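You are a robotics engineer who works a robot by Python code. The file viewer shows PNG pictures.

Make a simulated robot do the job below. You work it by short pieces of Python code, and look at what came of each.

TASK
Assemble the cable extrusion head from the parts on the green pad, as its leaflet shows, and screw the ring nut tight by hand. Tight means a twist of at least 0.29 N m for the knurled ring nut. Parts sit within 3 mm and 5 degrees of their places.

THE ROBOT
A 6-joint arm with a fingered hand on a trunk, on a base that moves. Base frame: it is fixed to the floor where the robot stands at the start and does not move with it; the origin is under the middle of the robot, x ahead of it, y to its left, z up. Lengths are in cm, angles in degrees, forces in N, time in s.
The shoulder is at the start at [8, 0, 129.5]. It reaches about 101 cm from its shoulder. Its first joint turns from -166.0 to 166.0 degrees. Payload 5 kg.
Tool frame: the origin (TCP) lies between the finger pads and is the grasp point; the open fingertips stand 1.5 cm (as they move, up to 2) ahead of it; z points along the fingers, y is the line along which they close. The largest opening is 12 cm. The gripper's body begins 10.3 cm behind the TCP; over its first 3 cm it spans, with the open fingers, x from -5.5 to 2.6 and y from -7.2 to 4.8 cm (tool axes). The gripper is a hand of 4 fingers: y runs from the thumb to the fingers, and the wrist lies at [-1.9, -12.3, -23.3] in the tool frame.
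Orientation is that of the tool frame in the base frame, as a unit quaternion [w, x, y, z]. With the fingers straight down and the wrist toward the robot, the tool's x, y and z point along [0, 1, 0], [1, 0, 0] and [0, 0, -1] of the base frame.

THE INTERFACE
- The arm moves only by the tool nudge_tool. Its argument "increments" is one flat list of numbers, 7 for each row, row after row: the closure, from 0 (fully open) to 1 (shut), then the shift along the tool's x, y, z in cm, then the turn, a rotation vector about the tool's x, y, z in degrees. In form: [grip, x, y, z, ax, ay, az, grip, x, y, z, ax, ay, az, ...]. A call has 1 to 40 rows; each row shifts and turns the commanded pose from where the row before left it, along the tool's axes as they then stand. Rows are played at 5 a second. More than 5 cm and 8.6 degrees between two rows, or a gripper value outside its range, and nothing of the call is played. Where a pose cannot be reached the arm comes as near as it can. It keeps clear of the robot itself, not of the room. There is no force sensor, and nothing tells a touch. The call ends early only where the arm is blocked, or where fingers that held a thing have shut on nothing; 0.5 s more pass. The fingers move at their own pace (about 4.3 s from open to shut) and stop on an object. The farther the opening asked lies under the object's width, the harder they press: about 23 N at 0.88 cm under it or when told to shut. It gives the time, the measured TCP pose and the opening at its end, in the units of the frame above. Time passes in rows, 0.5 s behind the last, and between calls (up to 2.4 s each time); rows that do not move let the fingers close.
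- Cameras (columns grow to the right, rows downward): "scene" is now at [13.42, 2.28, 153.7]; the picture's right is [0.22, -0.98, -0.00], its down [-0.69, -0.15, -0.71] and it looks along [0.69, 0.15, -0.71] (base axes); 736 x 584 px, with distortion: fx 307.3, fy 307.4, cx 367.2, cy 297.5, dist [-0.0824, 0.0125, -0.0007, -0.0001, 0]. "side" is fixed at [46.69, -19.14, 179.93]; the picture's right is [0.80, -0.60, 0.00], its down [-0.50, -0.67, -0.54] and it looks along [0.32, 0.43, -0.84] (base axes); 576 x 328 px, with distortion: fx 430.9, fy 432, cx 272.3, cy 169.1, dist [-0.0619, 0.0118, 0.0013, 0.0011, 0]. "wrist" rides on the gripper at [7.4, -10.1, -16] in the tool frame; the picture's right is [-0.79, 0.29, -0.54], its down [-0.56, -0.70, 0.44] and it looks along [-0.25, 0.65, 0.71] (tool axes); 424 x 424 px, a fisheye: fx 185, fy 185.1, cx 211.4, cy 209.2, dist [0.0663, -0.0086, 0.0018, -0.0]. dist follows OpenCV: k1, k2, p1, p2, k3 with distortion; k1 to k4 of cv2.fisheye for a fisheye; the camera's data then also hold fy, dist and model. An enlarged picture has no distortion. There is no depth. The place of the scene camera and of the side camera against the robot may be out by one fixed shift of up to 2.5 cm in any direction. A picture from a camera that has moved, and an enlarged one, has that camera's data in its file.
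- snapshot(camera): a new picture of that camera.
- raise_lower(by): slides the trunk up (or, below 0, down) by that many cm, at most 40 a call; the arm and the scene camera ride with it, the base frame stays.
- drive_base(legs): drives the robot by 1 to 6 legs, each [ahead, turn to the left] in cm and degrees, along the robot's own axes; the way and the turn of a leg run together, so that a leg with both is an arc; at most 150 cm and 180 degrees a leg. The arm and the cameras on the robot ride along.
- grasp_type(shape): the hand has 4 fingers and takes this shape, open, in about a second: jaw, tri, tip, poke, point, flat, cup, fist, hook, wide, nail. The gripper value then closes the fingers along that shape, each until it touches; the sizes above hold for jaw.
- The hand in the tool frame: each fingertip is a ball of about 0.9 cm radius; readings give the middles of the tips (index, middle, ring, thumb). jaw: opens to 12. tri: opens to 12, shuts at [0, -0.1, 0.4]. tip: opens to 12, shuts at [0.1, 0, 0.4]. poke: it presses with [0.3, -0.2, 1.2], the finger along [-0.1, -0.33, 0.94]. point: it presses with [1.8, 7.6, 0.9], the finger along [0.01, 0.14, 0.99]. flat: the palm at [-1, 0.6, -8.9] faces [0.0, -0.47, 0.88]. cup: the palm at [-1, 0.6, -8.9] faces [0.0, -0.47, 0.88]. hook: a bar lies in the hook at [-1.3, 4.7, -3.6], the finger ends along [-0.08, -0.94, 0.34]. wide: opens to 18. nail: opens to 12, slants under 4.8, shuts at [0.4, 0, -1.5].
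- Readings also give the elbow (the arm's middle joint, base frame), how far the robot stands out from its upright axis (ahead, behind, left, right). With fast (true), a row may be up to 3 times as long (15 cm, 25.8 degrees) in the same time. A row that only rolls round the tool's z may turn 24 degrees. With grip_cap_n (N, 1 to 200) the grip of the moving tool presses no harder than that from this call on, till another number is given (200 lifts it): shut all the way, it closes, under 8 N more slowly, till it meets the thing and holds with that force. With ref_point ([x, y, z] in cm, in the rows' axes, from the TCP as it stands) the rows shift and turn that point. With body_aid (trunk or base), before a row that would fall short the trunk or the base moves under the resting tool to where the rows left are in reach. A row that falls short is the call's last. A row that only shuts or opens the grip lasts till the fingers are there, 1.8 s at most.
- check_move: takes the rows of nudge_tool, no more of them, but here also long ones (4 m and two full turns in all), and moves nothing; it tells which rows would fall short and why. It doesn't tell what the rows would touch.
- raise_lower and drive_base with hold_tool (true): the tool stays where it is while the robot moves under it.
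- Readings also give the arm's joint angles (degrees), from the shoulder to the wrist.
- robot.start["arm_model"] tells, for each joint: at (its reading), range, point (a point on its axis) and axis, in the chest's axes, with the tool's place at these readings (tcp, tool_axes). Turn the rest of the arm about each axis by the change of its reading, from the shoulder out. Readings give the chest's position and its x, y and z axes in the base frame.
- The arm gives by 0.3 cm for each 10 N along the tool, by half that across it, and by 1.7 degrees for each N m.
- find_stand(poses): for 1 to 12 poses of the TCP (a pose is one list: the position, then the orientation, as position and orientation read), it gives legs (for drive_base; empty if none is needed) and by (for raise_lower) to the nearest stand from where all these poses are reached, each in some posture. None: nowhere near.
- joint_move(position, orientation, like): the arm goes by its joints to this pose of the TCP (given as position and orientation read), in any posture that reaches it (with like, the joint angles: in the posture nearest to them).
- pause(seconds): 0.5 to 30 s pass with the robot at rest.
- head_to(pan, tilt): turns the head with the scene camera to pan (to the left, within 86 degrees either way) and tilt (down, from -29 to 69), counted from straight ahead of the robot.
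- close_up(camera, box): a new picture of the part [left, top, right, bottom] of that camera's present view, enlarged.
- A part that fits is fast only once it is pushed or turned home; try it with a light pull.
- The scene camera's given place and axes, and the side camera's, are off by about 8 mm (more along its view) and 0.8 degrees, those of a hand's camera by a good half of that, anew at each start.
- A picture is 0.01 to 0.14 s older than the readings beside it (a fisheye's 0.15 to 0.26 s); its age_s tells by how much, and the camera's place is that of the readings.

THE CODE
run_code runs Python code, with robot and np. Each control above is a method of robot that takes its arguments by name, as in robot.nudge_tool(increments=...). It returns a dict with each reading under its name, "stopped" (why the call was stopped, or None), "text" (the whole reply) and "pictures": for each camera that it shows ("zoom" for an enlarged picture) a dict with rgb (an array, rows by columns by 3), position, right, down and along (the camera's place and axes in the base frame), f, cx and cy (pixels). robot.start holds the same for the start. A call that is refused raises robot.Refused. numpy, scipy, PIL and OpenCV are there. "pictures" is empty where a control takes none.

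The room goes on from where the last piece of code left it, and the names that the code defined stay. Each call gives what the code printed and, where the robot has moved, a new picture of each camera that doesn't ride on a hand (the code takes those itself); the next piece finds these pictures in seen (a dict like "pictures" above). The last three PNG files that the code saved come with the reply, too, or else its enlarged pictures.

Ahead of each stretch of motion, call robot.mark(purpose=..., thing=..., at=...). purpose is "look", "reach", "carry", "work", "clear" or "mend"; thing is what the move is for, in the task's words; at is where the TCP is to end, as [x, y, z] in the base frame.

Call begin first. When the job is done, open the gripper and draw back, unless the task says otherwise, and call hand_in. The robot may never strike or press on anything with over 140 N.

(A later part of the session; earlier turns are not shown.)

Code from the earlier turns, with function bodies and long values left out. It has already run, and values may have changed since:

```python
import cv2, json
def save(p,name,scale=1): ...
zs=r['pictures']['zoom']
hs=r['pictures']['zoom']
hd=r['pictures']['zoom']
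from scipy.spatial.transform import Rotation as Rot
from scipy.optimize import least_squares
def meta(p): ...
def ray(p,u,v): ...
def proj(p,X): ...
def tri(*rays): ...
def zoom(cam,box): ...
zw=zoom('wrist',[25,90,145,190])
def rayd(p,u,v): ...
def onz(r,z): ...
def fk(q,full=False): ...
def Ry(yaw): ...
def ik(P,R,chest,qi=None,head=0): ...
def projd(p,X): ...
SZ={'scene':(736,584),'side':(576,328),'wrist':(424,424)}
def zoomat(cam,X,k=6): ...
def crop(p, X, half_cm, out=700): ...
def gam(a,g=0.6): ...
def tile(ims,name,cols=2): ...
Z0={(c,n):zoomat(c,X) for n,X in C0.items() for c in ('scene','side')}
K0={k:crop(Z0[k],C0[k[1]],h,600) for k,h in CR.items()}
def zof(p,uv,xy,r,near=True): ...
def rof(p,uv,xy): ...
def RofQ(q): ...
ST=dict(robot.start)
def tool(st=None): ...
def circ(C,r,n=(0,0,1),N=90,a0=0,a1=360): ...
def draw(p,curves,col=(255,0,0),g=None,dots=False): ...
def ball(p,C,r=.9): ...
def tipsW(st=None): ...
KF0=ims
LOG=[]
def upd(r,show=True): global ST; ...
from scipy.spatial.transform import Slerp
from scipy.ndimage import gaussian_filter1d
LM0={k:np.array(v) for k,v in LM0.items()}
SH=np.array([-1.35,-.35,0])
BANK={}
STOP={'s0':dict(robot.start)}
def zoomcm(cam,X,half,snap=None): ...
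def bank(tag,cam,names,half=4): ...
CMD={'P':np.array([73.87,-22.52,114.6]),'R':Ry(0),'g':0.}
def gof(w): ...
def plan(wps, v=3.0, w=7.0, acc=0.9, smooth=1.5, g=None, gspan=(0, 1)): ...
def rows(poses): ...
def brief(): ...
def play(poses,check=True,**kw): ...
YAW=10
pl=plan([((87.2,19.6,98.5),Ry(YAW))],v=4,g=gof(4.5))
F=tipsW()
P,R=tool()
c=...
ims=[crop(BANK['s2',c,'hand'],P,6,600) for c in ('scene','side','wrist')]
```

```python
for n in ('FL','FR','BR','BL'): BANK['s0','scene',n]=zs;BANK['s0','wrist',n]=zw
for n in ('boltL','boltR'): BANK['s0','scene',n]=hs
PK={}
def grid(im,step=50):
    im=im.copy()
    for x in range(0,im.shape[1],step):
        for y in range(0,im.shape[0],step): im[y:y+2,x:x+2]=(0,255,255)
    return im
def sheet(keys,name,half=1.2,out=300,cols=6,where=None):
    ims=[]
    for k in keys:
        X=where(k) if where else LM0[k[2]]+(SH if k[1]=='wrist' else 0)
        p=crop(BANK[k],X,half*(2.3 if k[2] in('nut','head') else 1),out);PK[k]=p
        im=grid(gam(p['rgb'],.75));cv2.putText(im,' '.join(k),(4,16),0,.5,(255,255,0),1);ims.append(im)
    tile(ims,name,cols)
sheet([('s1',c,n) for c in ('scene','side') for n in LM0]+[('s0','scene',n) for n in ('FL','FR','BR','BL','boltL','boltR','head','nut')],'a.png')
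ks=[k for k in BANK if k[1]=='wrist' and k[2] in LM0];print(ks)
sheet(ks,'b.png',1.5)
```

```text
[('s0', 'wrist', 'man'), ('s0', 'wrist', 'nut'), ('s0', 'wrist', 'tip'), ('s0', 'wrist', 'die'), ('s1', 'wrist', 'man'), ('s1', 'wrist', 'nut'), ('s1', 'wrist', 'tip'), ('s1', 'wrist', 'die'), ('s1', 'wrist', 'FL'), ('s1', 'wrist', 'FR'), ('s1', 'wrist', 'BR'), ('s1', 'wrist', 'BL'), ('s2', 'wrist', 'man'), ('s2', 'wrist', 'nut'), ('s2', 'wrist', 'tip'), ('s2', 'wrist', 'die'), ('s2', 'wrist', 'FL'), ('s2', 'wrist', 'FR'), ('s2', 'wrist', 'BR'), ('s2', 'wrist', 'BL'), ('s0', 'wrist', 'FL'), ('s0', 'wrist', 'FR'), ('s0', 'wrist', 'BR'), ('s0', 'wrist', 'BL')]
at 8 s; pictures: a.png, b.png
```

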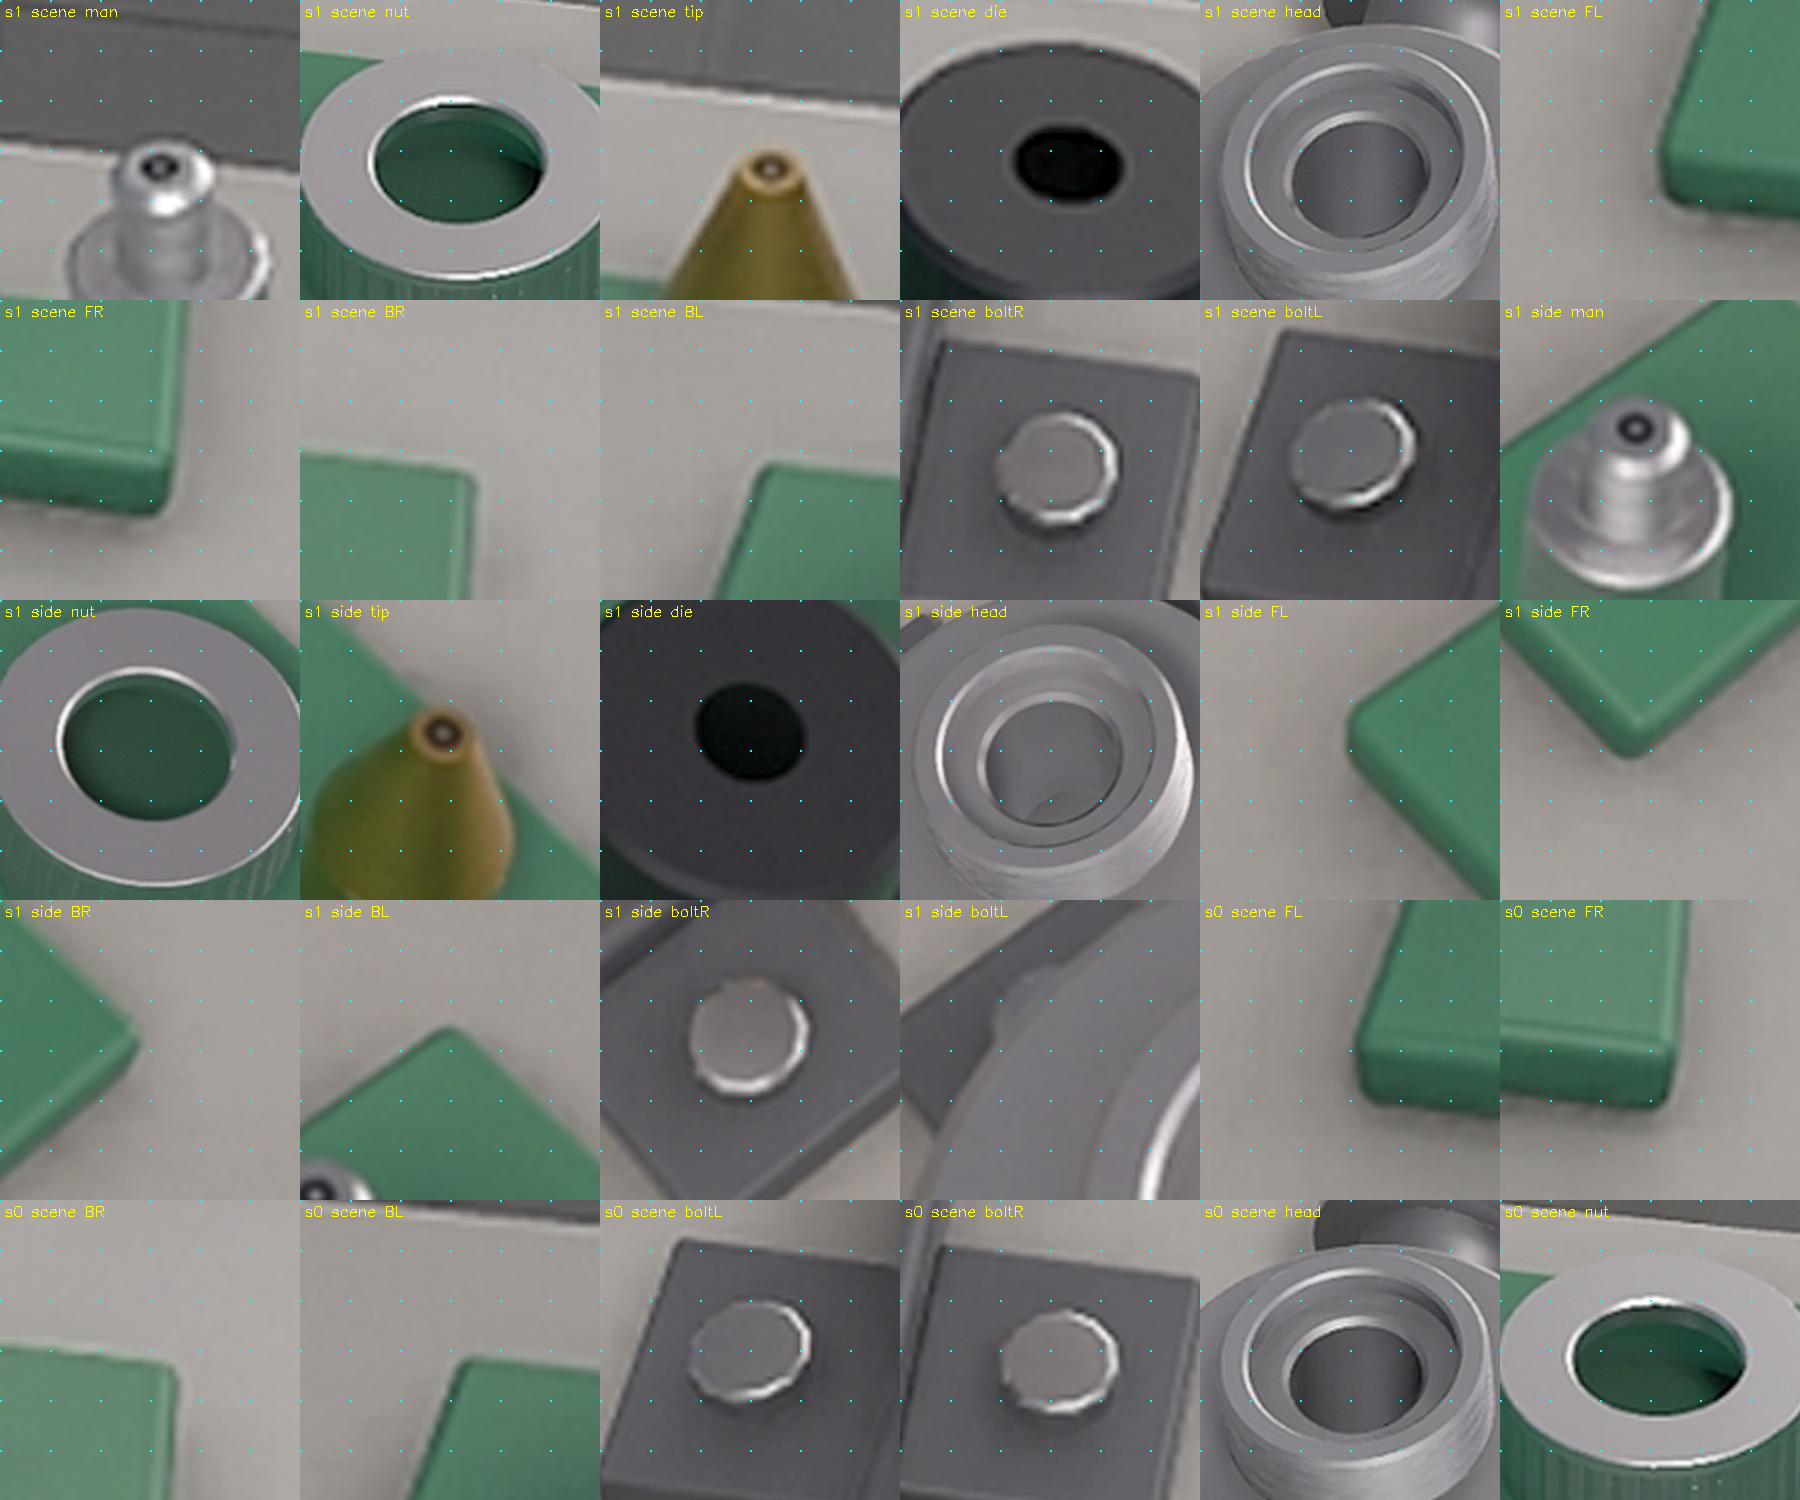

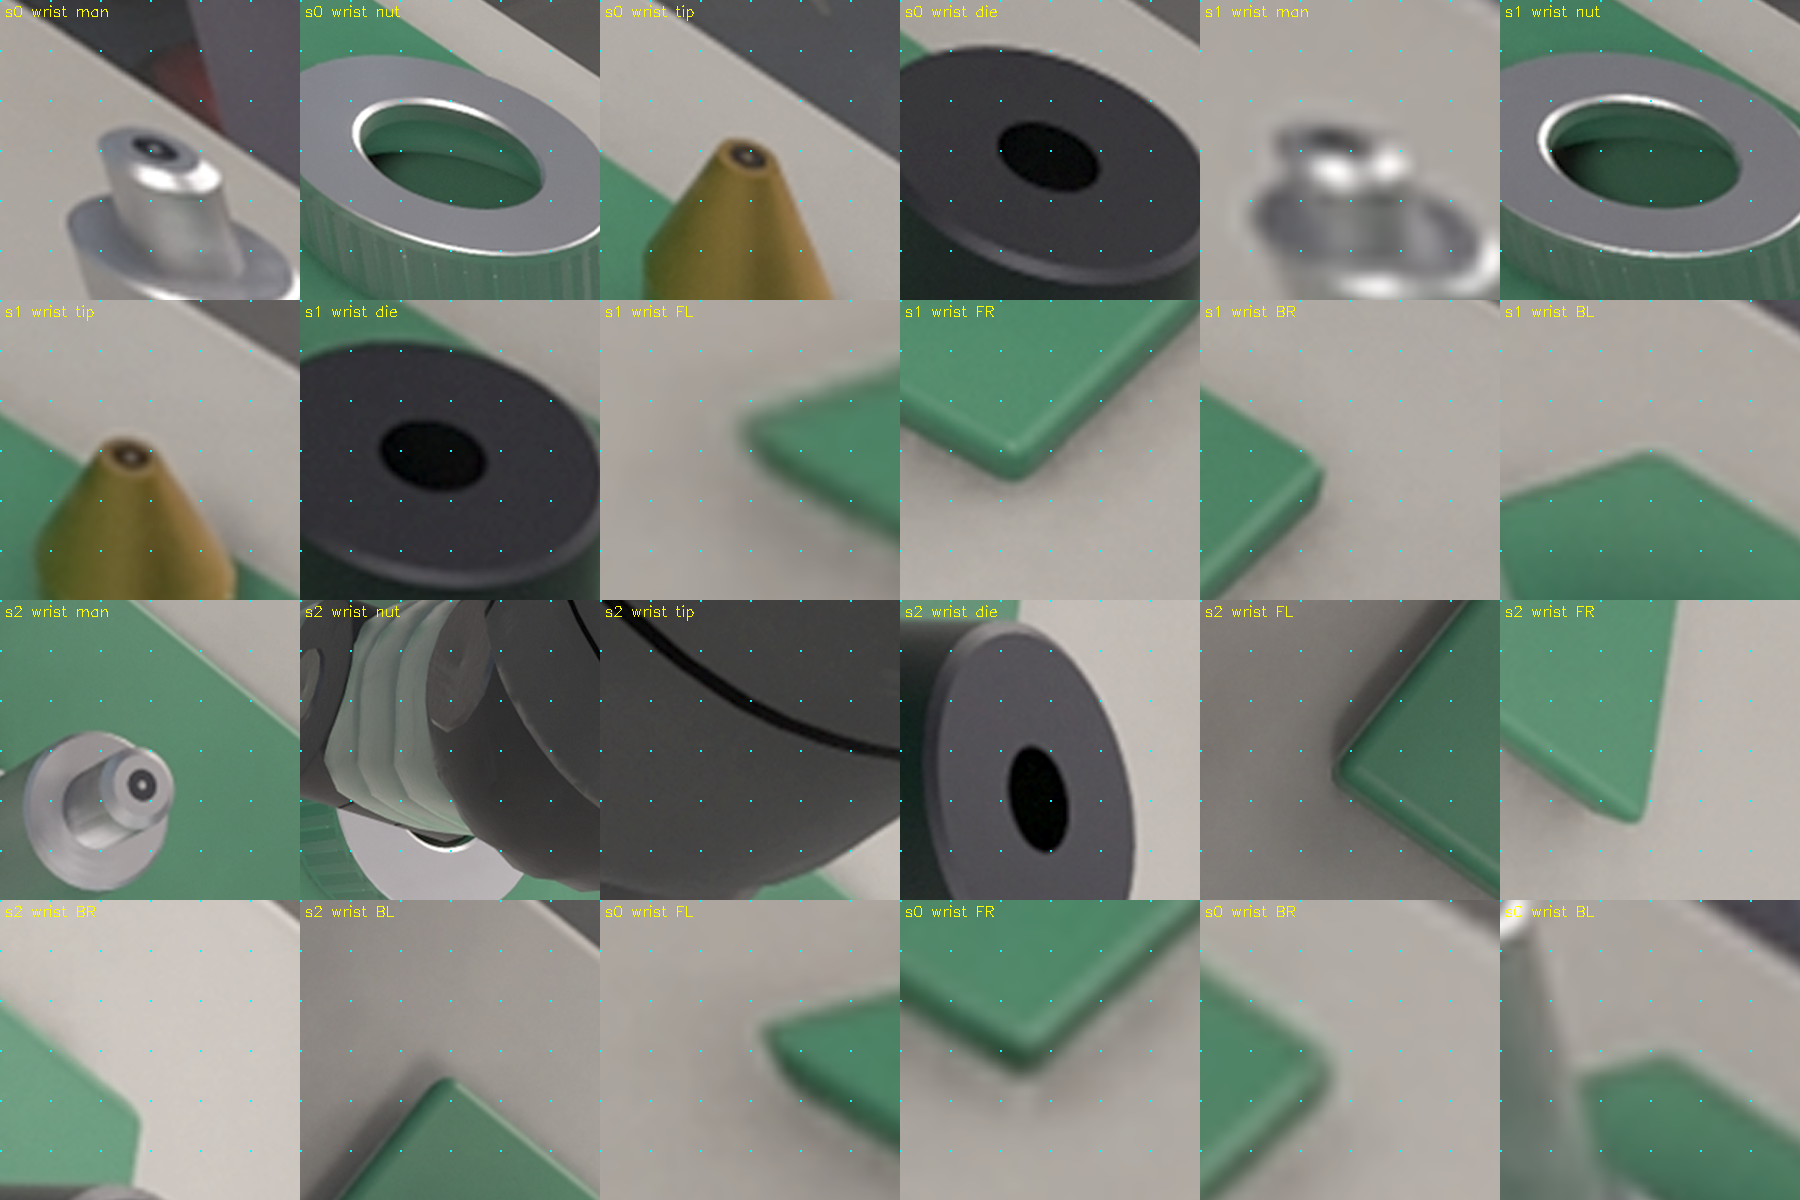

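```python
OBS=[]  # (stop, cam, landmark, picture meta, uv, sigma in cm at the point)
def add(k,uv,sig=.02,p=None,mod=300):
    p=p or PK[k];OBS.append((k[0],k[1],k[2],meta(p),np.array(uv,float)%mod,sig))
for (s,c),d in {('s1','scene'):dict(man=(159,168),nut=(458,160),tip=(770,168),die=(1068,165),head=(1355.5,155.5),FL=(1673,154),FR=(163,457),BR=(464,483),BL=(770,477),boltR=(1056,465),boltL=(1352,451)),
 ('s1','side'):dict(man=(1635,428),nut=(146.5,743.5),tip=(442,733),die=(750,732),head=(1046.5,746),FL=(1361,724),FR=(1637,722),BR=(126,1040),BL=(449,1040),boltR=(749,1034)),
 ('s0','scene'):dict(FL=(1370,1041),FR=(1665,1045),BR=(166,1375),BL=(470,1371),boltL=(749,1348),boltR=(1059,1359),head=(1355,1355.5),nut=(1657.5,1356.5)),
 ('s0','wrist'):dict(man=(155,150),nut=(450,153),tip=(748,158),die=(1049,157),FL=(780,1033),FR=(1027,1036),BR=(1318,1067),BL=(1667,1065)),
 ('s1','wrist'):dict(nut=(1641,151),tip=(130,456),die=(433,456),FL=(762,428),FR=(1012,443),BR=(1312,472),BL=(1655,463)),
 ('s2','wrist'):dict(man=(142,785),die=(1038,799),FL=(1349,768),FR=(1634,809),BR=(130,1123),BL=(447,1088))}.items():
    for n,uv in d.items(): add((s,c,n),uv,.04 if n in('FL','FR','BR','BL') else .025 if n in('nut','head') else .015)
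add(('s1','wrist','man'),(1330,141),.05)
for n,uv in dict(man=(294,119),tip=(336,152),die=(329,161)).items(): add(('s0','scene',n),uv,.015,K0['scene',n],600)
HOBS=[] # hand features: (stop, cam, tip index or name, meta, uv, sigma)
ph2=crop(BANK['s2','wrist','hand'],tool(STOP['s2'])[0],6,600)
HOBS+=[('s0','scene',0,meta(KF0[0]),(288,251),.12),('s0','scene',1,meta(KF0[0]),(460,277),.12),('s0','wrist',0,meta(KF0[2]),(271,339),.12),('s0','wrist',1,meta(KF0[2]),(476,492),.12),
       ('s2','wrist',0,meta(ph2),(271,188),.12),('s2','wrist',1,meta(ph2),(352,243),.12)]
def fix(p,cam,stop,V):
    Rc=np.stack([p['right'],p['down'],p['along']],1);pos=np.array(p['position'],float)+Rc@V['t',cam]
    Rc=Rc@Rot.from_rotvec(np.radians(V['r',cam])).as_matrix()
    if cam!='wrist': pos=pos+V['shift']
    if ('st',stop,cam) in V:
        pos=pos+V['st',stop,cam];Rc=Rot.from_rotvec(np.radians(V['sr',stop,cam])).as_matrix()@Rc
    q=dict(p);q.update(position=pos,right=Rc[:,0],down=Rc[:,1],along=Rc[:,2],f=p['f']*(1+V['f',cam][0]));return q
EXTRA=[]
def BA(verbose=True):
    pri={'shift':(np.zeros(3),1.2)}
    for c,(a,b) in dict(scene=(.5,.46),side=(.5,.46),wrist=(.28,.27)).items():
        pri['t',c]=(np.zeros(3),a*np.array([1,1,1.5]));pri['r',c]=(np.zeros(3),b);pri['f',c]=(np.zeros(1),.002)
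    for o in OBS:
        if o[1]!='side': pri['st',o[0],o[1]]=(np.zeros(3),.05);pri['sr',o[0],o[1]]=(np.zeros(3),.06)
        pri['L',o[2]]=(LM0[o[2]].astype(float),10.)
    for o in HOBS:
        if isinstance(o[2],str): pri['H',o[2]]=(np.zeros(3),20.)
    keys=list(pri);ix=np.cumsum([0]+[len(pri[k][0]) for k in keys])
    un=lambda x:{k:x[ix[i]:ix[i+1]] for i,k in enumerate(keys)}
    def res(x):
        V=un(x);r=[]
        for s,c,n,p,uv,sg in OBS:
            q=fix(p,c,s,V);X=V['L',n];r.append((proj(q,X)-uv)*((X-q['position'])@q['along'])/q['f']/sg)
        for s,c,n,p,uv,sg in HOBS:
            q=fix(p,c,s if c!='wrist' else None,V);P,R=tool(STOP[s]);X=P+R@(V['H',n] if isinstance(n,str) else np.array(STOP[s]['fingertips'][n]))
            r.append((proj(q,X)-uv)*((X-q['position'])@q['along'])/q['f']/sg)
        z=np.array([V['L',n][2] for n in('FL','FR','BR','BL')]);r.append((z-z.mean())/.02)
        r.append([(V['L','boltL'][2]-V['L','boltR'][2])/.01])
        for e in EXTRA: r.append(np.atleast_1d(e(V)))
        r+=[(V[k]-pri[k][0])/pri[k][1] for k in keys]
        return np.concatenate(r)
    x0=np.concatenate([globals().get('V',{}).get(k,pri[k][0]) for k in keys])
    s=least_squares(res,x0,loss='soft_l1',f_scale=2.5,x_scale='jac',max_nfev=30);Vv=un(s.x);sd=un(np.sqrt(np.diag(np.linalg.inv(s.jac.T@s.jac))))
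    if verbose:
        print('cost',s.cost,len(s.fun)-len(x0))
        for k in keys:
            if verbose==2 or k[0] not in('st','sr'): print(k,Vv[k],sd[k])
        for o,e in zip(OBS+HOBS,s.fun[:2*len(OBS+HOBS)].reshape(-1,2)):
            if np.linalg.norm(e)>2: print('  res',o[:3],e*o[5])
    return Vv
V=BA(2)
ims=[]
for s,c,n,i in [('s1','scene','idx',0),('s1','scene','thb',3),('s2','side','hand',3),('s1','wrist','idx',0),('s1','wrist','thb',3),('s2','wrist','hand',None)]:
    F=tipsW(STOP[s]);X=F[i] if i is not None else tool(STOP[s])[0]
    p=crop(BANK[s,c,n],X,3 if i is not None else 5.5,600);PK[s,c,n]=p;q=fix(p,c,s if c!='wrist' else None,V)
    ims.append(draw(q,[ball(q,f) for f in F],g=.6,dots=True))
tile(ims,'a.png',3)
```

```text
cost 22.269399297234287 125
shift [-0.266 -0.543 -0.419] [0.48  0.425 0.484]
('t', 'scene') [ 0.055  0.026 -0.126] [0.375 0.372 0.498]
('r', 'scene') [ 0.027 -0.259  0.121] [0.161 0.149 0.106]
('f', 'scene') [0.] [0.002]
('t', 'side') [0.019 0.07  0.149] [0.393 0.363 0.497]
('r', 'side') [-0.043 -0.302  0.166] [0.165 0.185 0.14 ]
('f', 'side') [-0.] [0.002]
('t', 'wrist') [ 0.293 -0.35   0.344] [0.067 0.08  0.325]
('r', 'wrist') [ 0.214 -0.06  -0.306] [0.138 0.098 0.08 ]
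('f', 'wrist') [-0.] [0.002]
('st', 's1', 'scene') [-0.017 -0.015  0.01 ] [0.043 0.046 0.046]
('sr', 's1', 'scene') [ 0.004 -0.     0.009] [0.047 0.046 0.044]
('L', 'man') [89.004 24.667 90.041] [0.253 0.1   0.254]
('L', 'nut') [89.946 16.396 85.459] [0.259 0.104 0.262]
('L', 'tip') [93.42   9.768 85.934] [0.263 0.105 0.261]
('L', 'die') [90.705  4.145 87.716] [0.258 0.105 0.254]
('L', 'head') [58.618 20.579 90.935] [0.23  0.129 0.263]
('L', 'FL') [83.528 28.283 82.912] [0.252 0.106 0.265]
('L', 'FR') [84.662 -0.298 82.918] [0.258 0.109 0.263]
('L', 'BR') [95.277  0.091 82.913] [0.272 0.111 0.264]
('L', 'BL') [94.18  28.729 82.918] [0.265 0.108 0.265]
('L', 'boltR') [59.078 13.952 82.991] [0.231 0.121 0.264]
('L', 'boltL') [58.27  27.309 82.991] [0.229 0.127 0.264]
('st', 's0', 'scene') [ 0.017  0.014 -0.009] [0.043 0.046 0.046]
('sr', 's0', 'scene') [ 0.001  0.001 -0.007] [0.047 0.046 0.044]
('st', 's0', 'wrist') [-0.03   0.026  0.008] [0.046 0.042 0.044]
('sr', 's0', 'wrist') [ 0.031  0.009 -0.017] [0.049 0.05  0.048]
('st', 's1', 'wrist') [ 0.023 -0.009 -0.007] [0.045 0.041 0.044]
('sr', 's1', 'wrist') [ 0.005 -0.014 -0.004] [0.048 0.051 0.047]
('st', 's2', 'wrist') [ 0.009 -0.007 -0.002] [0.049 0.05  0.048]
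('sr', 's2', 'wrist') [-0.035  0.002  0.04 ] [0.058 0.057 0.052]
at 8 s; pictures: a.png
```

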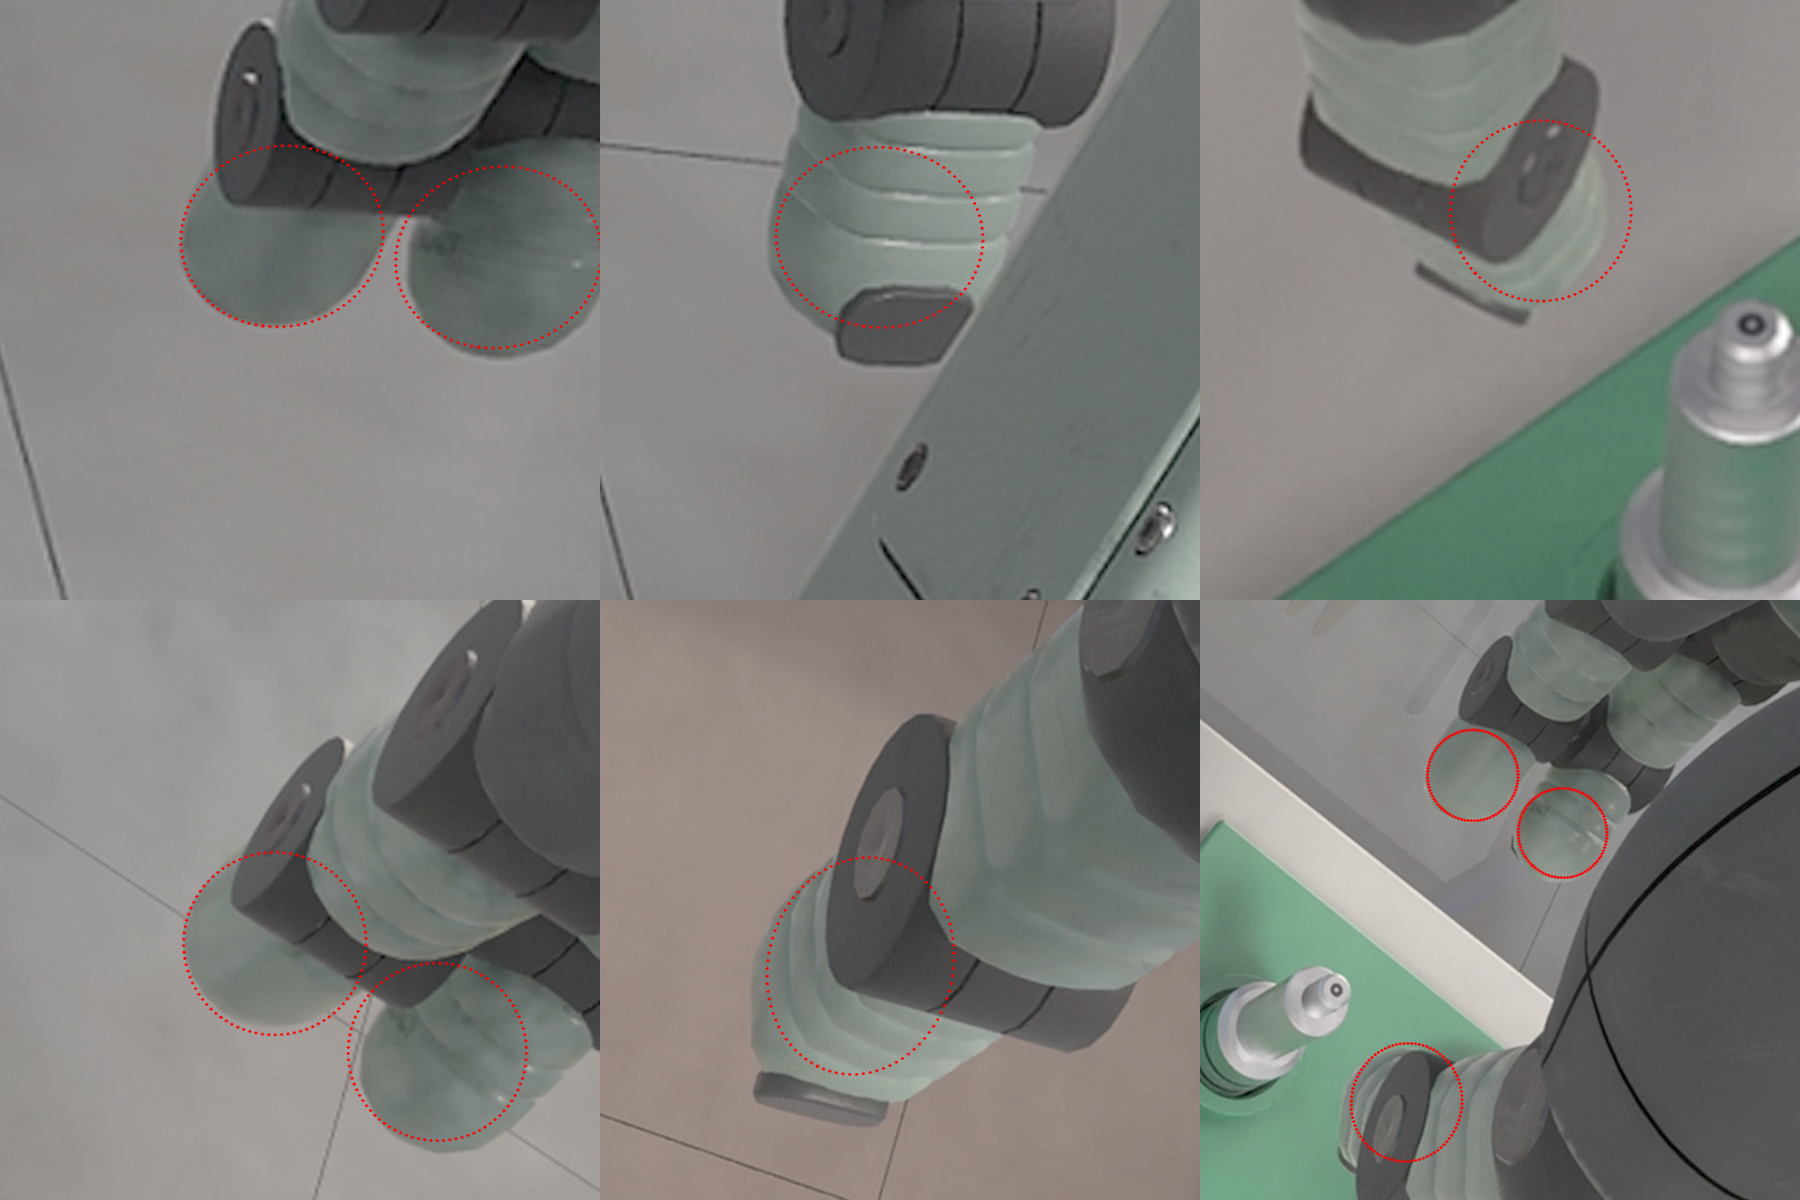

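```python
HOBS+=[('s1','scene',0,meta(PK['s1','scene','idx']),(280,236),.1),('s1','scene',1,meta(PK['s1','scene','idx']),(507,266),.1),('s1','scene',3,meta(PK['s1','scene','thb']),(287,248),.15),
 ('s2','side',3,meta(PK['s2','side','hand']),(307,205),.1),('s1','wrist',0,meta(PK['s1','wrist','idx']),(276,336),.1),('s1','wrist',1,meta(PK['s1','wrist','idx']),(450,461),.1),
 ('s1','wrist',3,meta(PK['s1','wrist','thb']),(258,385),.12),('s2','wrist',3,meta(PK['s2','wrist','hand']),(200,513),.15)]
V=BA()
ims=[]
for s,c,n in [('s1','scene','idx'),('s1','scene','thb'),('s2','side','hand'),('s1','wrist','idx'),('s1','wrist','thb'),('s2','wrist','hand')]:
    F=tipsW(STOP[s]);q=fix(PK[s,c,n],c,s if c!='wrist' else None,V)
    ims.append(draw(q,[ball(q,f) for f in F],g=.6,dots=True))
tile(ims,'a.png',3)
for s in STOP:
    P,R=tool(STOP[s]);p=BANK[s,'wrist','man'];q=np.array(STOP[s]['joint angles']);Rc=np.array(STOP[s]['chest axes']).T;a,b=fk(q)
    print(s,R.T@(p['position']-P),R.T@p['right'],R.T@p['along'],'fk-P',Rc@a+STOP[s]['chest position']-P,np.degrees(Rot.from_matrix(Rc@b@R.T).as_rotvec()))
```

```text
cost 25.402775385430832 141
shift [ 0.032 -0.625 -0.541] [0.438 0.413 0.463]
('t', 'scene') [ 0.064  0.009 -0.091] [0.374 0.37  0.497]
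('r', 'scene') [-0.048 -0.267  0.105] [0.147 0.144 0.102]
('f', 'scene') [0.] [0.002]
('t', 'side') [0.046 0.073 0.202] [0.391 0.362 0.496]
('r', 'side') [-0.083 -0.319  0.172] [0.161 0.184 0.137]
('f', 'side') [0.] [0.002]
('t', 'wrist') [ 0.294 -0.35   0.731] [0.052 0.068 0.121]
('r', 'wrist') [ 0.24  -0.049 -0.306] [0.137 0.096 0.076]
('f', 'wrist') [-0.] [0.002]
('L', 'man') [89.31  24.601 89.749] [0.097 0.059 0.117]
('L', 'nut') [90.256 16.323 85.16 ] [0.107 0.059 0.127]
('L', 'tip') [93.734  9.689 85.636] [0.113 0.056 0.125]
('L', 'die') [91.017  4.061 87.424] [0.108 0.051 0.117]
('L', 'head') [58.899 20.499 90.686] [0.091 0.093 0.155]
('L', 'FL') [83.831 28.218 82.609] [0.1   0.071 0.129]
('L', 'FR') [84.973 -0.388 82.618] [0.114 0.054 0.127]
('L', 'BR') [95.595  0.003 82.611] [0.129 0.058 0.128]
('L', 'BL') [94.489 28.666 82.615] [0.114 0.074 0.13 ]
('L', 'boltR') [59.355 13.865 82.733] [0.095 0.079 0.147]
('L', 'boltL') [58.54  27.233 82.733] [0.093 0.093 0.148]
s0 [  7.29 -10.2  -16.04] [-0.789  0.288 -0.544] [-0.254  0.653  0.714] fk-P [0.049 0.019 0.192] [-0.065 -0.096  0.002]
s1 [  7.16 -10.18 -16.03] [-0.79   0.288 -0.542] [-0.253  0.652  0.715] fk-P [-0.178 -0.071  0.098] [-0.019 -0.013 -0.096]
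s2 [  7.283 -10.361 -16.073] [-0.789  0.288 -0.543] [-0.252  0.653  0.714] fk-P [-0.172  0.064  0.186] [-0.04  -0.029  0.111]
at 8 s; pictures: a.png
```

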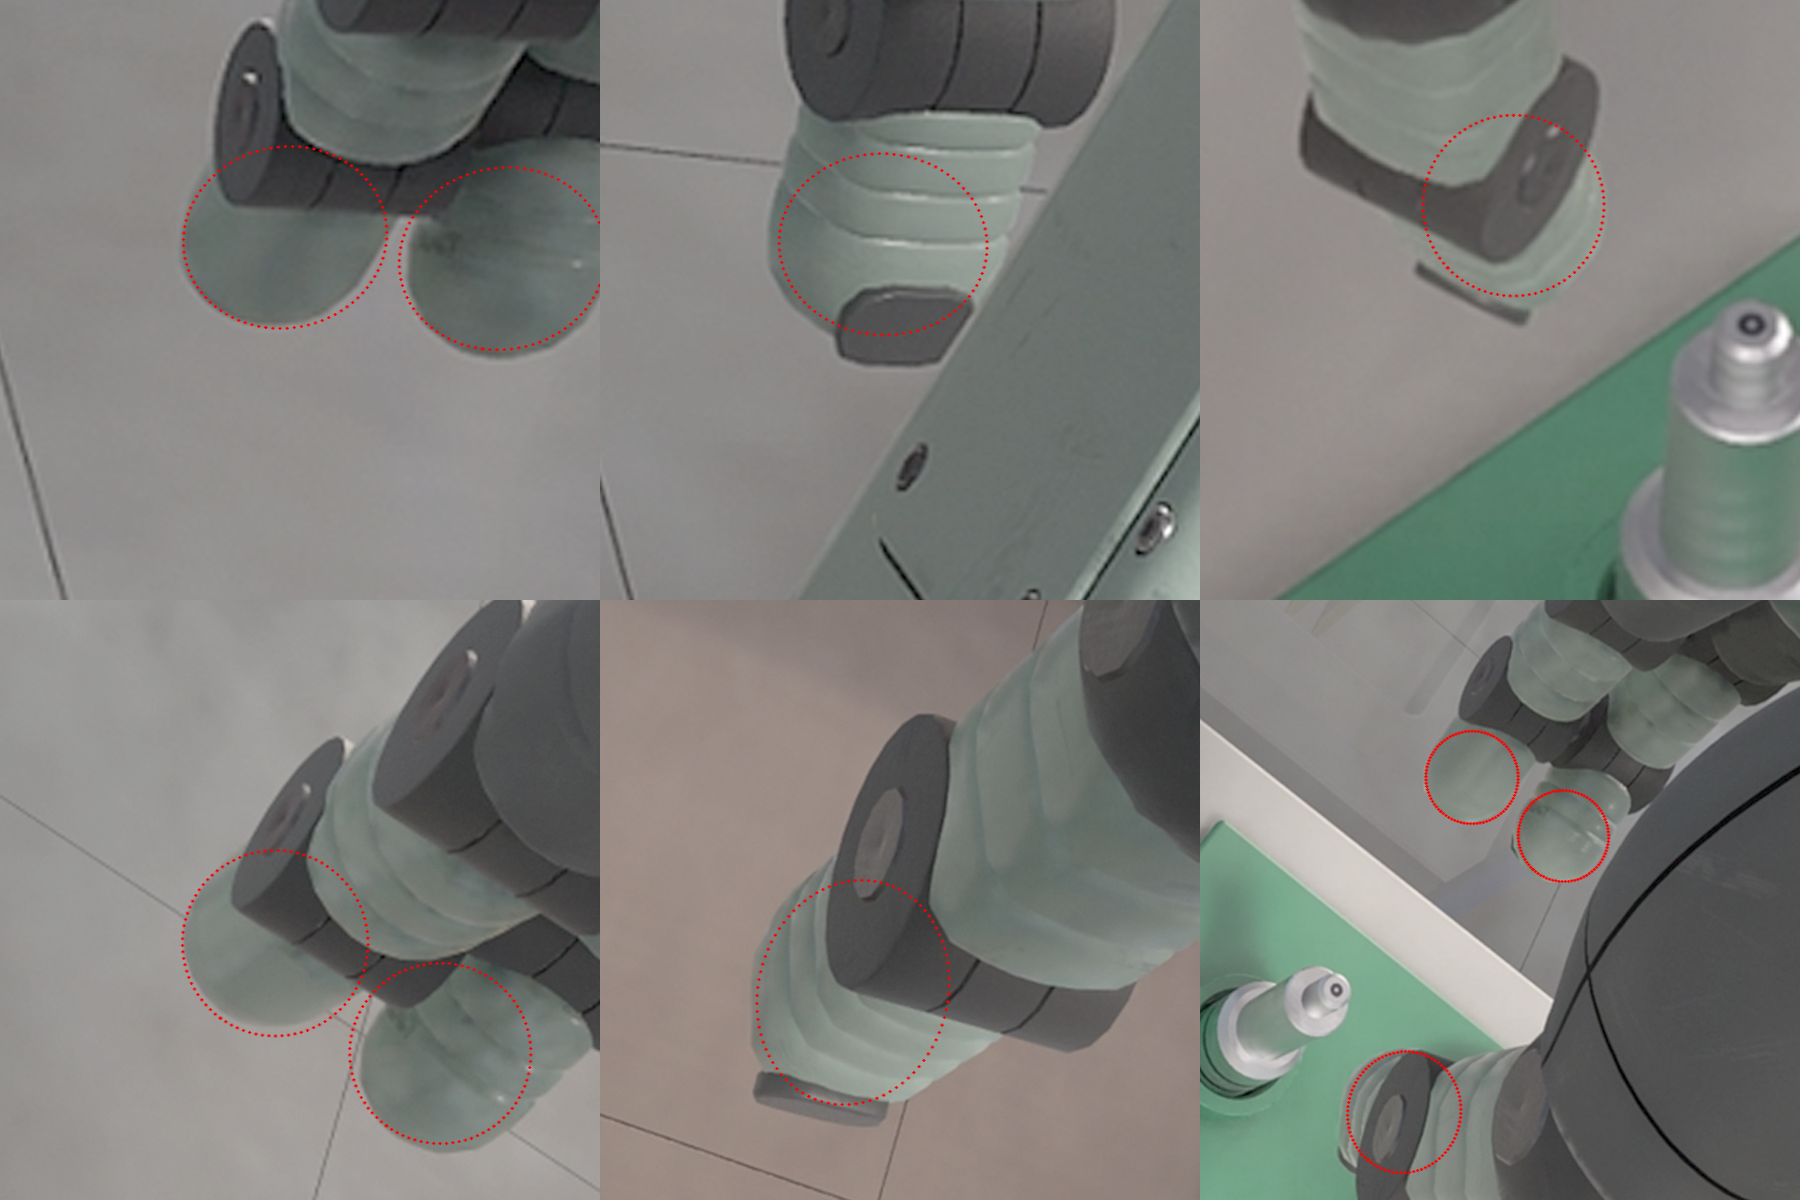

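```python
def Rcam(p): 
    U,_,Wt=np.linalg.svd(np.stack([p['right'],p['down'],p['along']],1));return U@Wt
CT=np.array([7.25,-10.25,-16.05])
RCT=Rot.from_matrix([RofQ(STOP[s]['orientation']).T@Rcam(BANK[s,'wrist','man']) for s in STOP]).mean().as_matrix()
for s in STOP: STOP[s]['wcam']=meta(BANK[s,'wrist','man'])
ST['wcam']=STOP['s2']['wcam']
def tool(st=None):
    st=st or ST;p=st['wcam'];R=Rcam(p)@RCT.T;return p['position']-R@CT,R
def upd(r,show=True):
    global ST
    ST={**ST,**{k:v for k,v in r.items() if k not in('pictures',)}}
    ST['wcam']=meta(robot.snapshot(camera='wrist')['pictures']['wrist']);LOG.append(ST)
    if show: print(r['text'])
    return r
def brief():
    P,R=tool();print('t',ST['clock'],'stopped',ST['stopped'],'P',P,'read',ST['position'],'P-cmd',P-CMD['P'],'rot err',np.degrees(Rot.from_matrix(R@CMD['R'].T).as_rotvec()).round(2),'z axis',R[:,2],'w',ST['grip_width'],'\n  tips',ST['fingertips'],'q',ST['joint angles'],'chest',ST['chest position'])
V=BA();brief()
```

```text
cost 24.119531724204762 141
shift [-0.025 -0.637 -0.499] [0.437 0.413 0.463]
('t', 'scene') [ 0.082 -0.004 -0.096] [0.374 0.37  0.497]
('r', 'scene') [-0.05  -0.284  0.105] [0.147 0.144 0.102]
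('f', 'scene') [0.] [0.002]
('t', 'side') [0.021 0.077 0.207] [0.391 0.362 0.496]
('r', 'side') [-0.075 -0.312  0.163] [0.161 0.183 0.137]
('f', 'side') [0.] [0.002]
('t', 'wrist') [ 0.307 -0.343  0.668] [0.052 0.068 0.12 ]
('r', 'wrist') [ 0.235 -0.057 -0.311] [0.137 0.096 0.076]
('f', 'wrist') [-0.] [0.002]
('L', 'man') [89.25  24.599 89.803] [0.095 0.059 0.116]
('L', 'nut') [90.195 16.323 85.214] [0.106 0.059 0.126]
('L', 'tip') [93.674  9.691 85.689] [0.111 0.055 0.124]
('L', 'die') [90.957  4.063 87.477] [0.106 0.05  0.116]
('L', 'head') [58.838 20.489 90.75 ] [0.089 0.093 0.154]
('L', 'FL') [83.77  28.217 82.664] [0.098 0.07  0.127]
('L', 'FR') [84.914 -0.386 82.672] [0.112 0.053 0.126]
('L', 'BR') [95.534  0.007 82.666] [0.128 0.057 0.127]
('L', 'BL') [94.427 28.665 82.669] [0.113 0.074 0.129]
('L', 'boltR') [59.296 13.859 82.794] [0.093 0.079 0.147]
('L', 'boltL') [58.479 27.225 82.794] [0.092 0.092 0.147]
t 7.6 stopped None P [88.531 24.587 96.35 ] read [88.63, 24.56, 96.32] P-cmd [-0.269 -0.113 -0.15 ] rot err [-0.1   0.2  -0.28] z axis [-0.003 -0.002 -1.   ] w 4.44 
  tips [[1.15, 3.06, 0.45], [-1.08, 3.07, 0.35], [-3.28, -0.82, -6.49], [0.07, -3.27, 0.4]] q [-18.3, 48.7, 0.0, 62.7, -5.3, -75.0, 8.1] chest [5.89, -0.01, 135.01]
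at 8 s; pictures: none, as the robot has not moved
```

```python
def sync():
    P,R=tool();CMD.update(P=P.copy(),R=R.copy())
def L(n): return V['L',n].copy()
PROF={'man':[(0,1.2),(1.05,1.2),(1.85,1.2),(2.72,1.2),(2.93,.8),(5.87,.8),(7.0,.3)],
      'tip':[(0,.8),(1.25,.8),(2.9,.275)],'die':[(0,1.9),(1.2,1.9),(1.2,1.5),(4.6,1.5),(4.7,.427)],
      'nut':[(0,3.),(2.35,3.),(2.43,1.65)],'head':[(0,2.4),(0,2.03),(-.8,1.36),(-.92,1.22),(-1.8,2.5)]}
def model(n,B,a=(0,0,1)):
    a=np.array(a,float);a/=np.linalg.norm(a);return [circ(np.array(B)+a*h,r,a,N=int(30+25*r)) for h,r in PROF[n]]
def look(tag,X,half,cams=('side','wrist'),out=800):
    STOP[tag]=dict(ST);o={}
    for c in cams:
        z=zoomcm(c,np.array(X)+(np.array([.8,.5,0]) if c!='wrist' else np.array([-.5,0,.3])),half+.3);BANK[tag,c,'look']=z
        o[c]=crop(fix(z,c,tag if c=='wrist' else 's1',V),X,half,out)
    return o
Z=np.array([0,0,1.])
sync();RY=Ry(YAW)
G=L('man')-RY@[.04,.16,0];G[2]=88.4
robot.mark(purpose='reach',thing='mandrel on the green pad',at=G.round(1).tolist())
play(plan([(G+3.5*Z,RY),(G,RY)],v=1.6,acc=.6,smooth=1,g=gof(3.0)),grip_cap_n=10)
o=look('s3',L('man')-2*Z,4.5);F=tipsW()
tile([draw(draw(p,[ball(p,f) for f in F[[0,1,3]]],g=.7,dots=True),model('man',L('man')-7*Z),(0,255,255),dots=True) for p in o.values()],'a.png')
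```

```text
check: every row is in reach
fingertips at the last pose, as now bent (base frame): [[92.3, 26.2, 88.1], [92.7, 24.0, 88.2], [89.2, 21.2, 95.1], [86.2, 24.0, 88.2]]
t 9.7 stopped None P [89.399 24.701 88.513] read [89.4, 24.47, 88.47] P-cmd [0.3   0.168 0.113] rot err [ 0.06 -0.19  0.23] z axis [ 0.003  0.001 -1.   ] w 2.87 
  tips [[1.07, 2.39, 0.55], [-1.17, 2.5, 0.53], [-3.28, -0.82, -6.49], [0.01, -2.35, 0.31]] q [-17.9, 47.3, 0.0, 51.8, -5.2, -62.4, 8.5] chest [5.9, 0.0, 135.01]
at 10 s; pictures: scene, side, a.png
```

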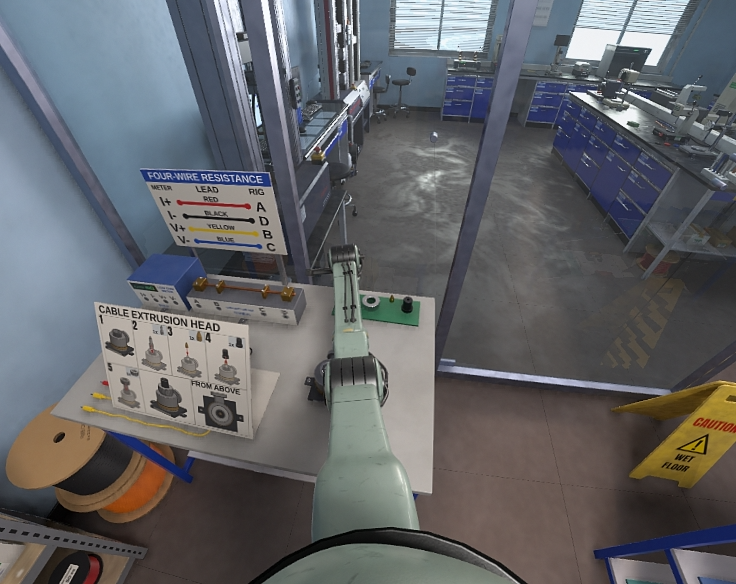

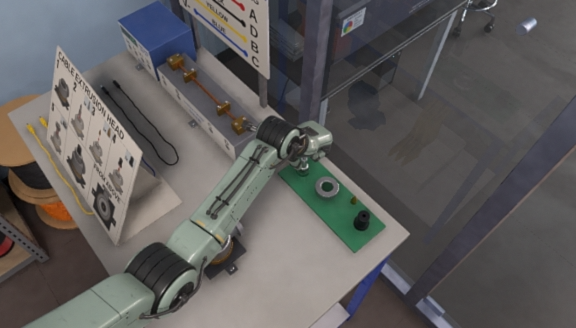

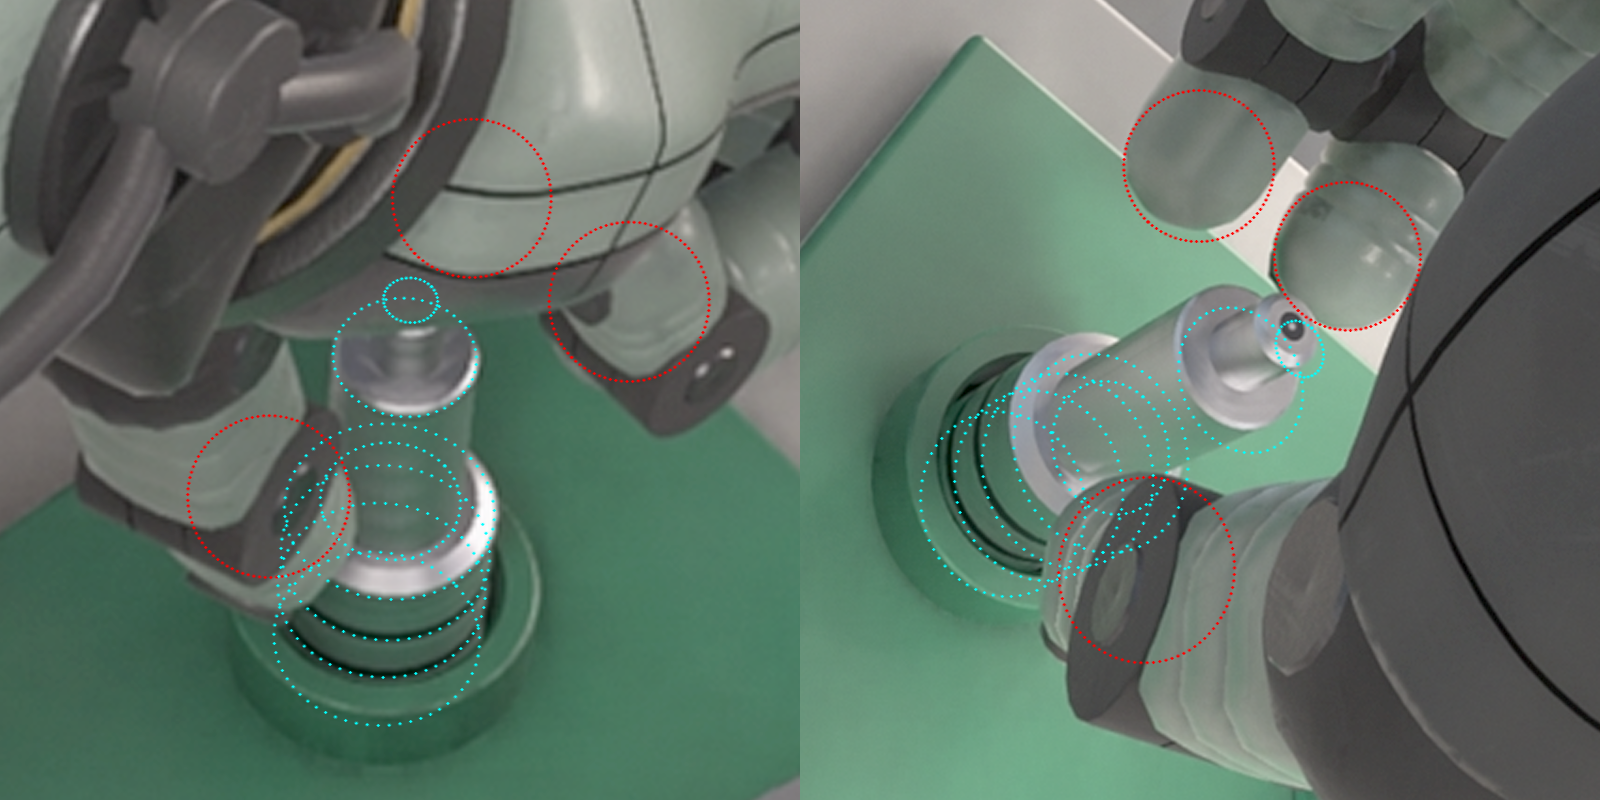

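```python
r=robot.snapshot(camera='wrist');print(r.keys(),r['text']);print(meta(r['pictures']['wrist']));print(ST['wcam']);print(meta(BANK['s3','wrist','look']))
o3=o
ST['wcam']=meta(r['pictures']['wrist']);brief()
o=look('s3',L('man')-2*Z,4.5);F=tipsW()
tile([draw(draw(p,[ball(p,f) for f in F[[0,1,3]]],g=.7,dots=True),model('man',L('man')-7*Z),(0,255,255),dots=True) for p in o.values()],'a.png')
```

```text
dict_keys(['stopped', 'text', 'taken', 'pictures']) taken
{'position': array([ 77.97,  30.  , 104.53]), 'right': array([ 0.421, -0.726,  0.543]), 'down': array([-0.589, -0.675, -0.445]), 'along': array([ 0.69 , -0.133, -0.712]), 'f': 185.0, 'cx': 211.4, 'cy': 209.2, 'fy': 185.1, 'dist': array([ 0.066, -0.009,  0.002, -0.   ]), 'model': 'fisheye', 'age_s': 0.169}
{'position': array([ 77.97,  30.  , 104.53]), 'right': array([ 0.421, -0.726,  0.543]), 'down': array([-0.589, -0.675, -0.445]), 'along': array([ 0.69 , -0.133, -0.712]), 'f': 185.0, 'cx': 211.4, 'cy': 209.2, 'fy': 185.1, 'dist': array([ 0.066, -0.009,  0.002, -0.   ]), 'model': 'fisheye', 'age_s': 0.169}
{'position': array([ 77.97,  30.  , 104.53]), 'right': array([ 0.421, -0.726,  0.543]), 'down': array([-0.589, -0.675, -0.445]), 'along': array([ 0.69 , -0.133, -0.712]), 'f': 822.4, 'cx': 233.6, 'cy': 5.3, 'age_s': 0.169}
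t 9.7 stopped None P [89.399 24.701 88.513] read [89.4, 24.47, 88.47] P-cmd [0.3   0.168 0.113] rot err [ 0.06 -0.19  0.23] z axis [ 0.003  0.001 -1.   ] w 2.87 
  tips [[1.07, 2.39, 0.55], [-1.17, 2.5, 0.53], [-3.28, -0.82, -6.49], [0.01, -2.35, 0.31]] q [-17.9, 47.3, 0.0, 51.8, -5.2, -62.4, 8.5] chest [5.9, 0.0, 135.01]
at 10 s; pictures: a.png
```

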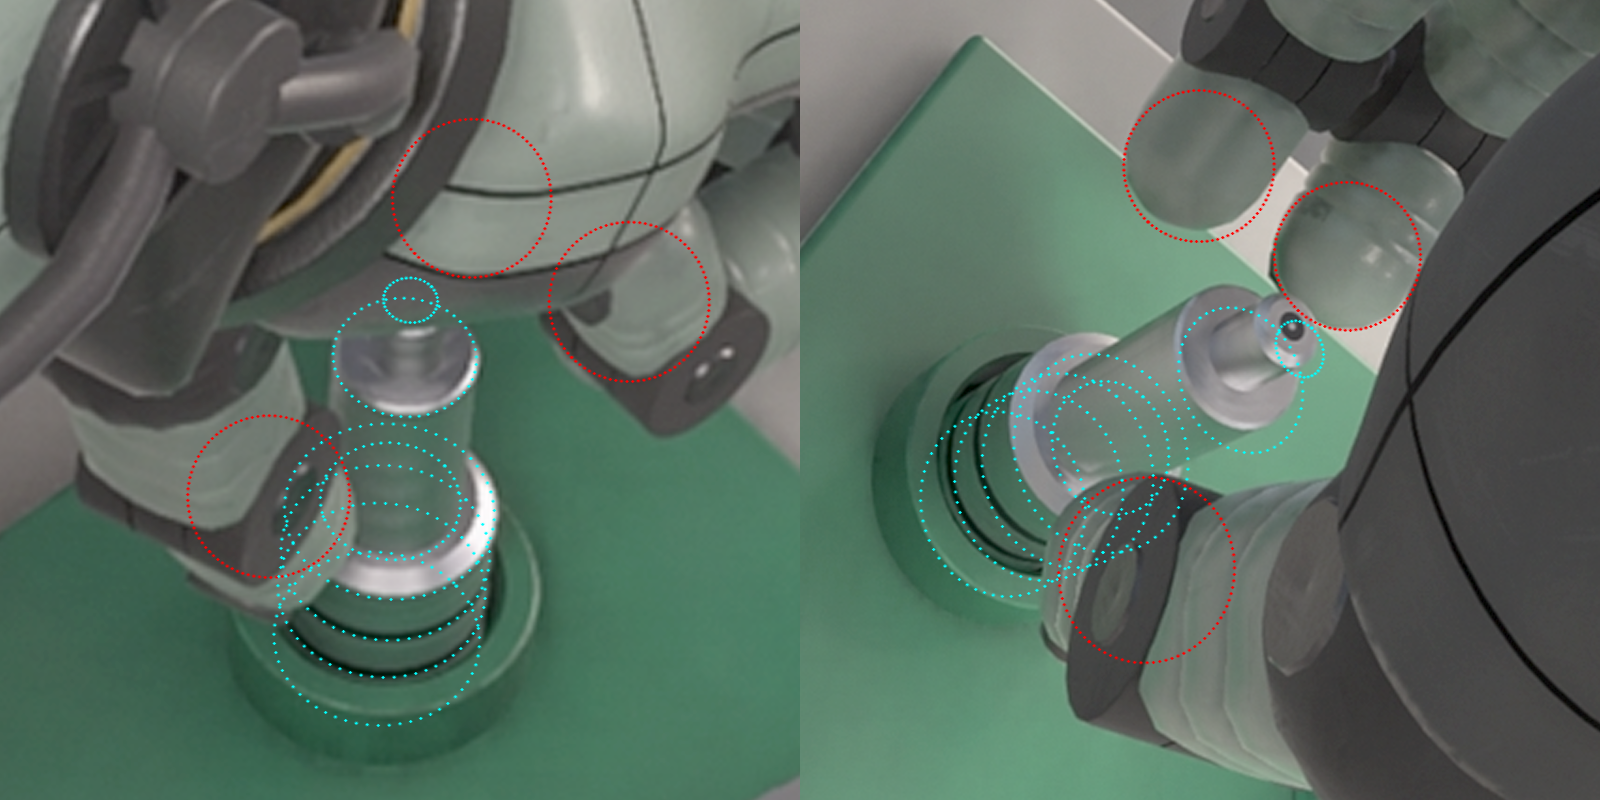

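```python
SH=np.array([-1.2,-.4,.3])
bank('s3','wrist',['man','nut','tip','die','FL','FR','BR','BL'],3)
ks=[k for k in BANK if k[0]=='s3' and k[1]=='wrist' and k[2] in LM0];print(ks)
sheet(ks,'a.png',1.5,cols=4)
```

```text
[('s3', 'wrist', 'man'), ('s3', 'wrist', 'nut'), ('s3', 'wrist', 'tip'), ('s3', 'wrist', 'die'), ('s3', 'wrist', 'FL'), ('s3', 'wrist', 'FR'), ('s3', 'wrist', 'BR'), ('s3', 'wrist', 'BL')]
at 10 s; pictures: a.png
```

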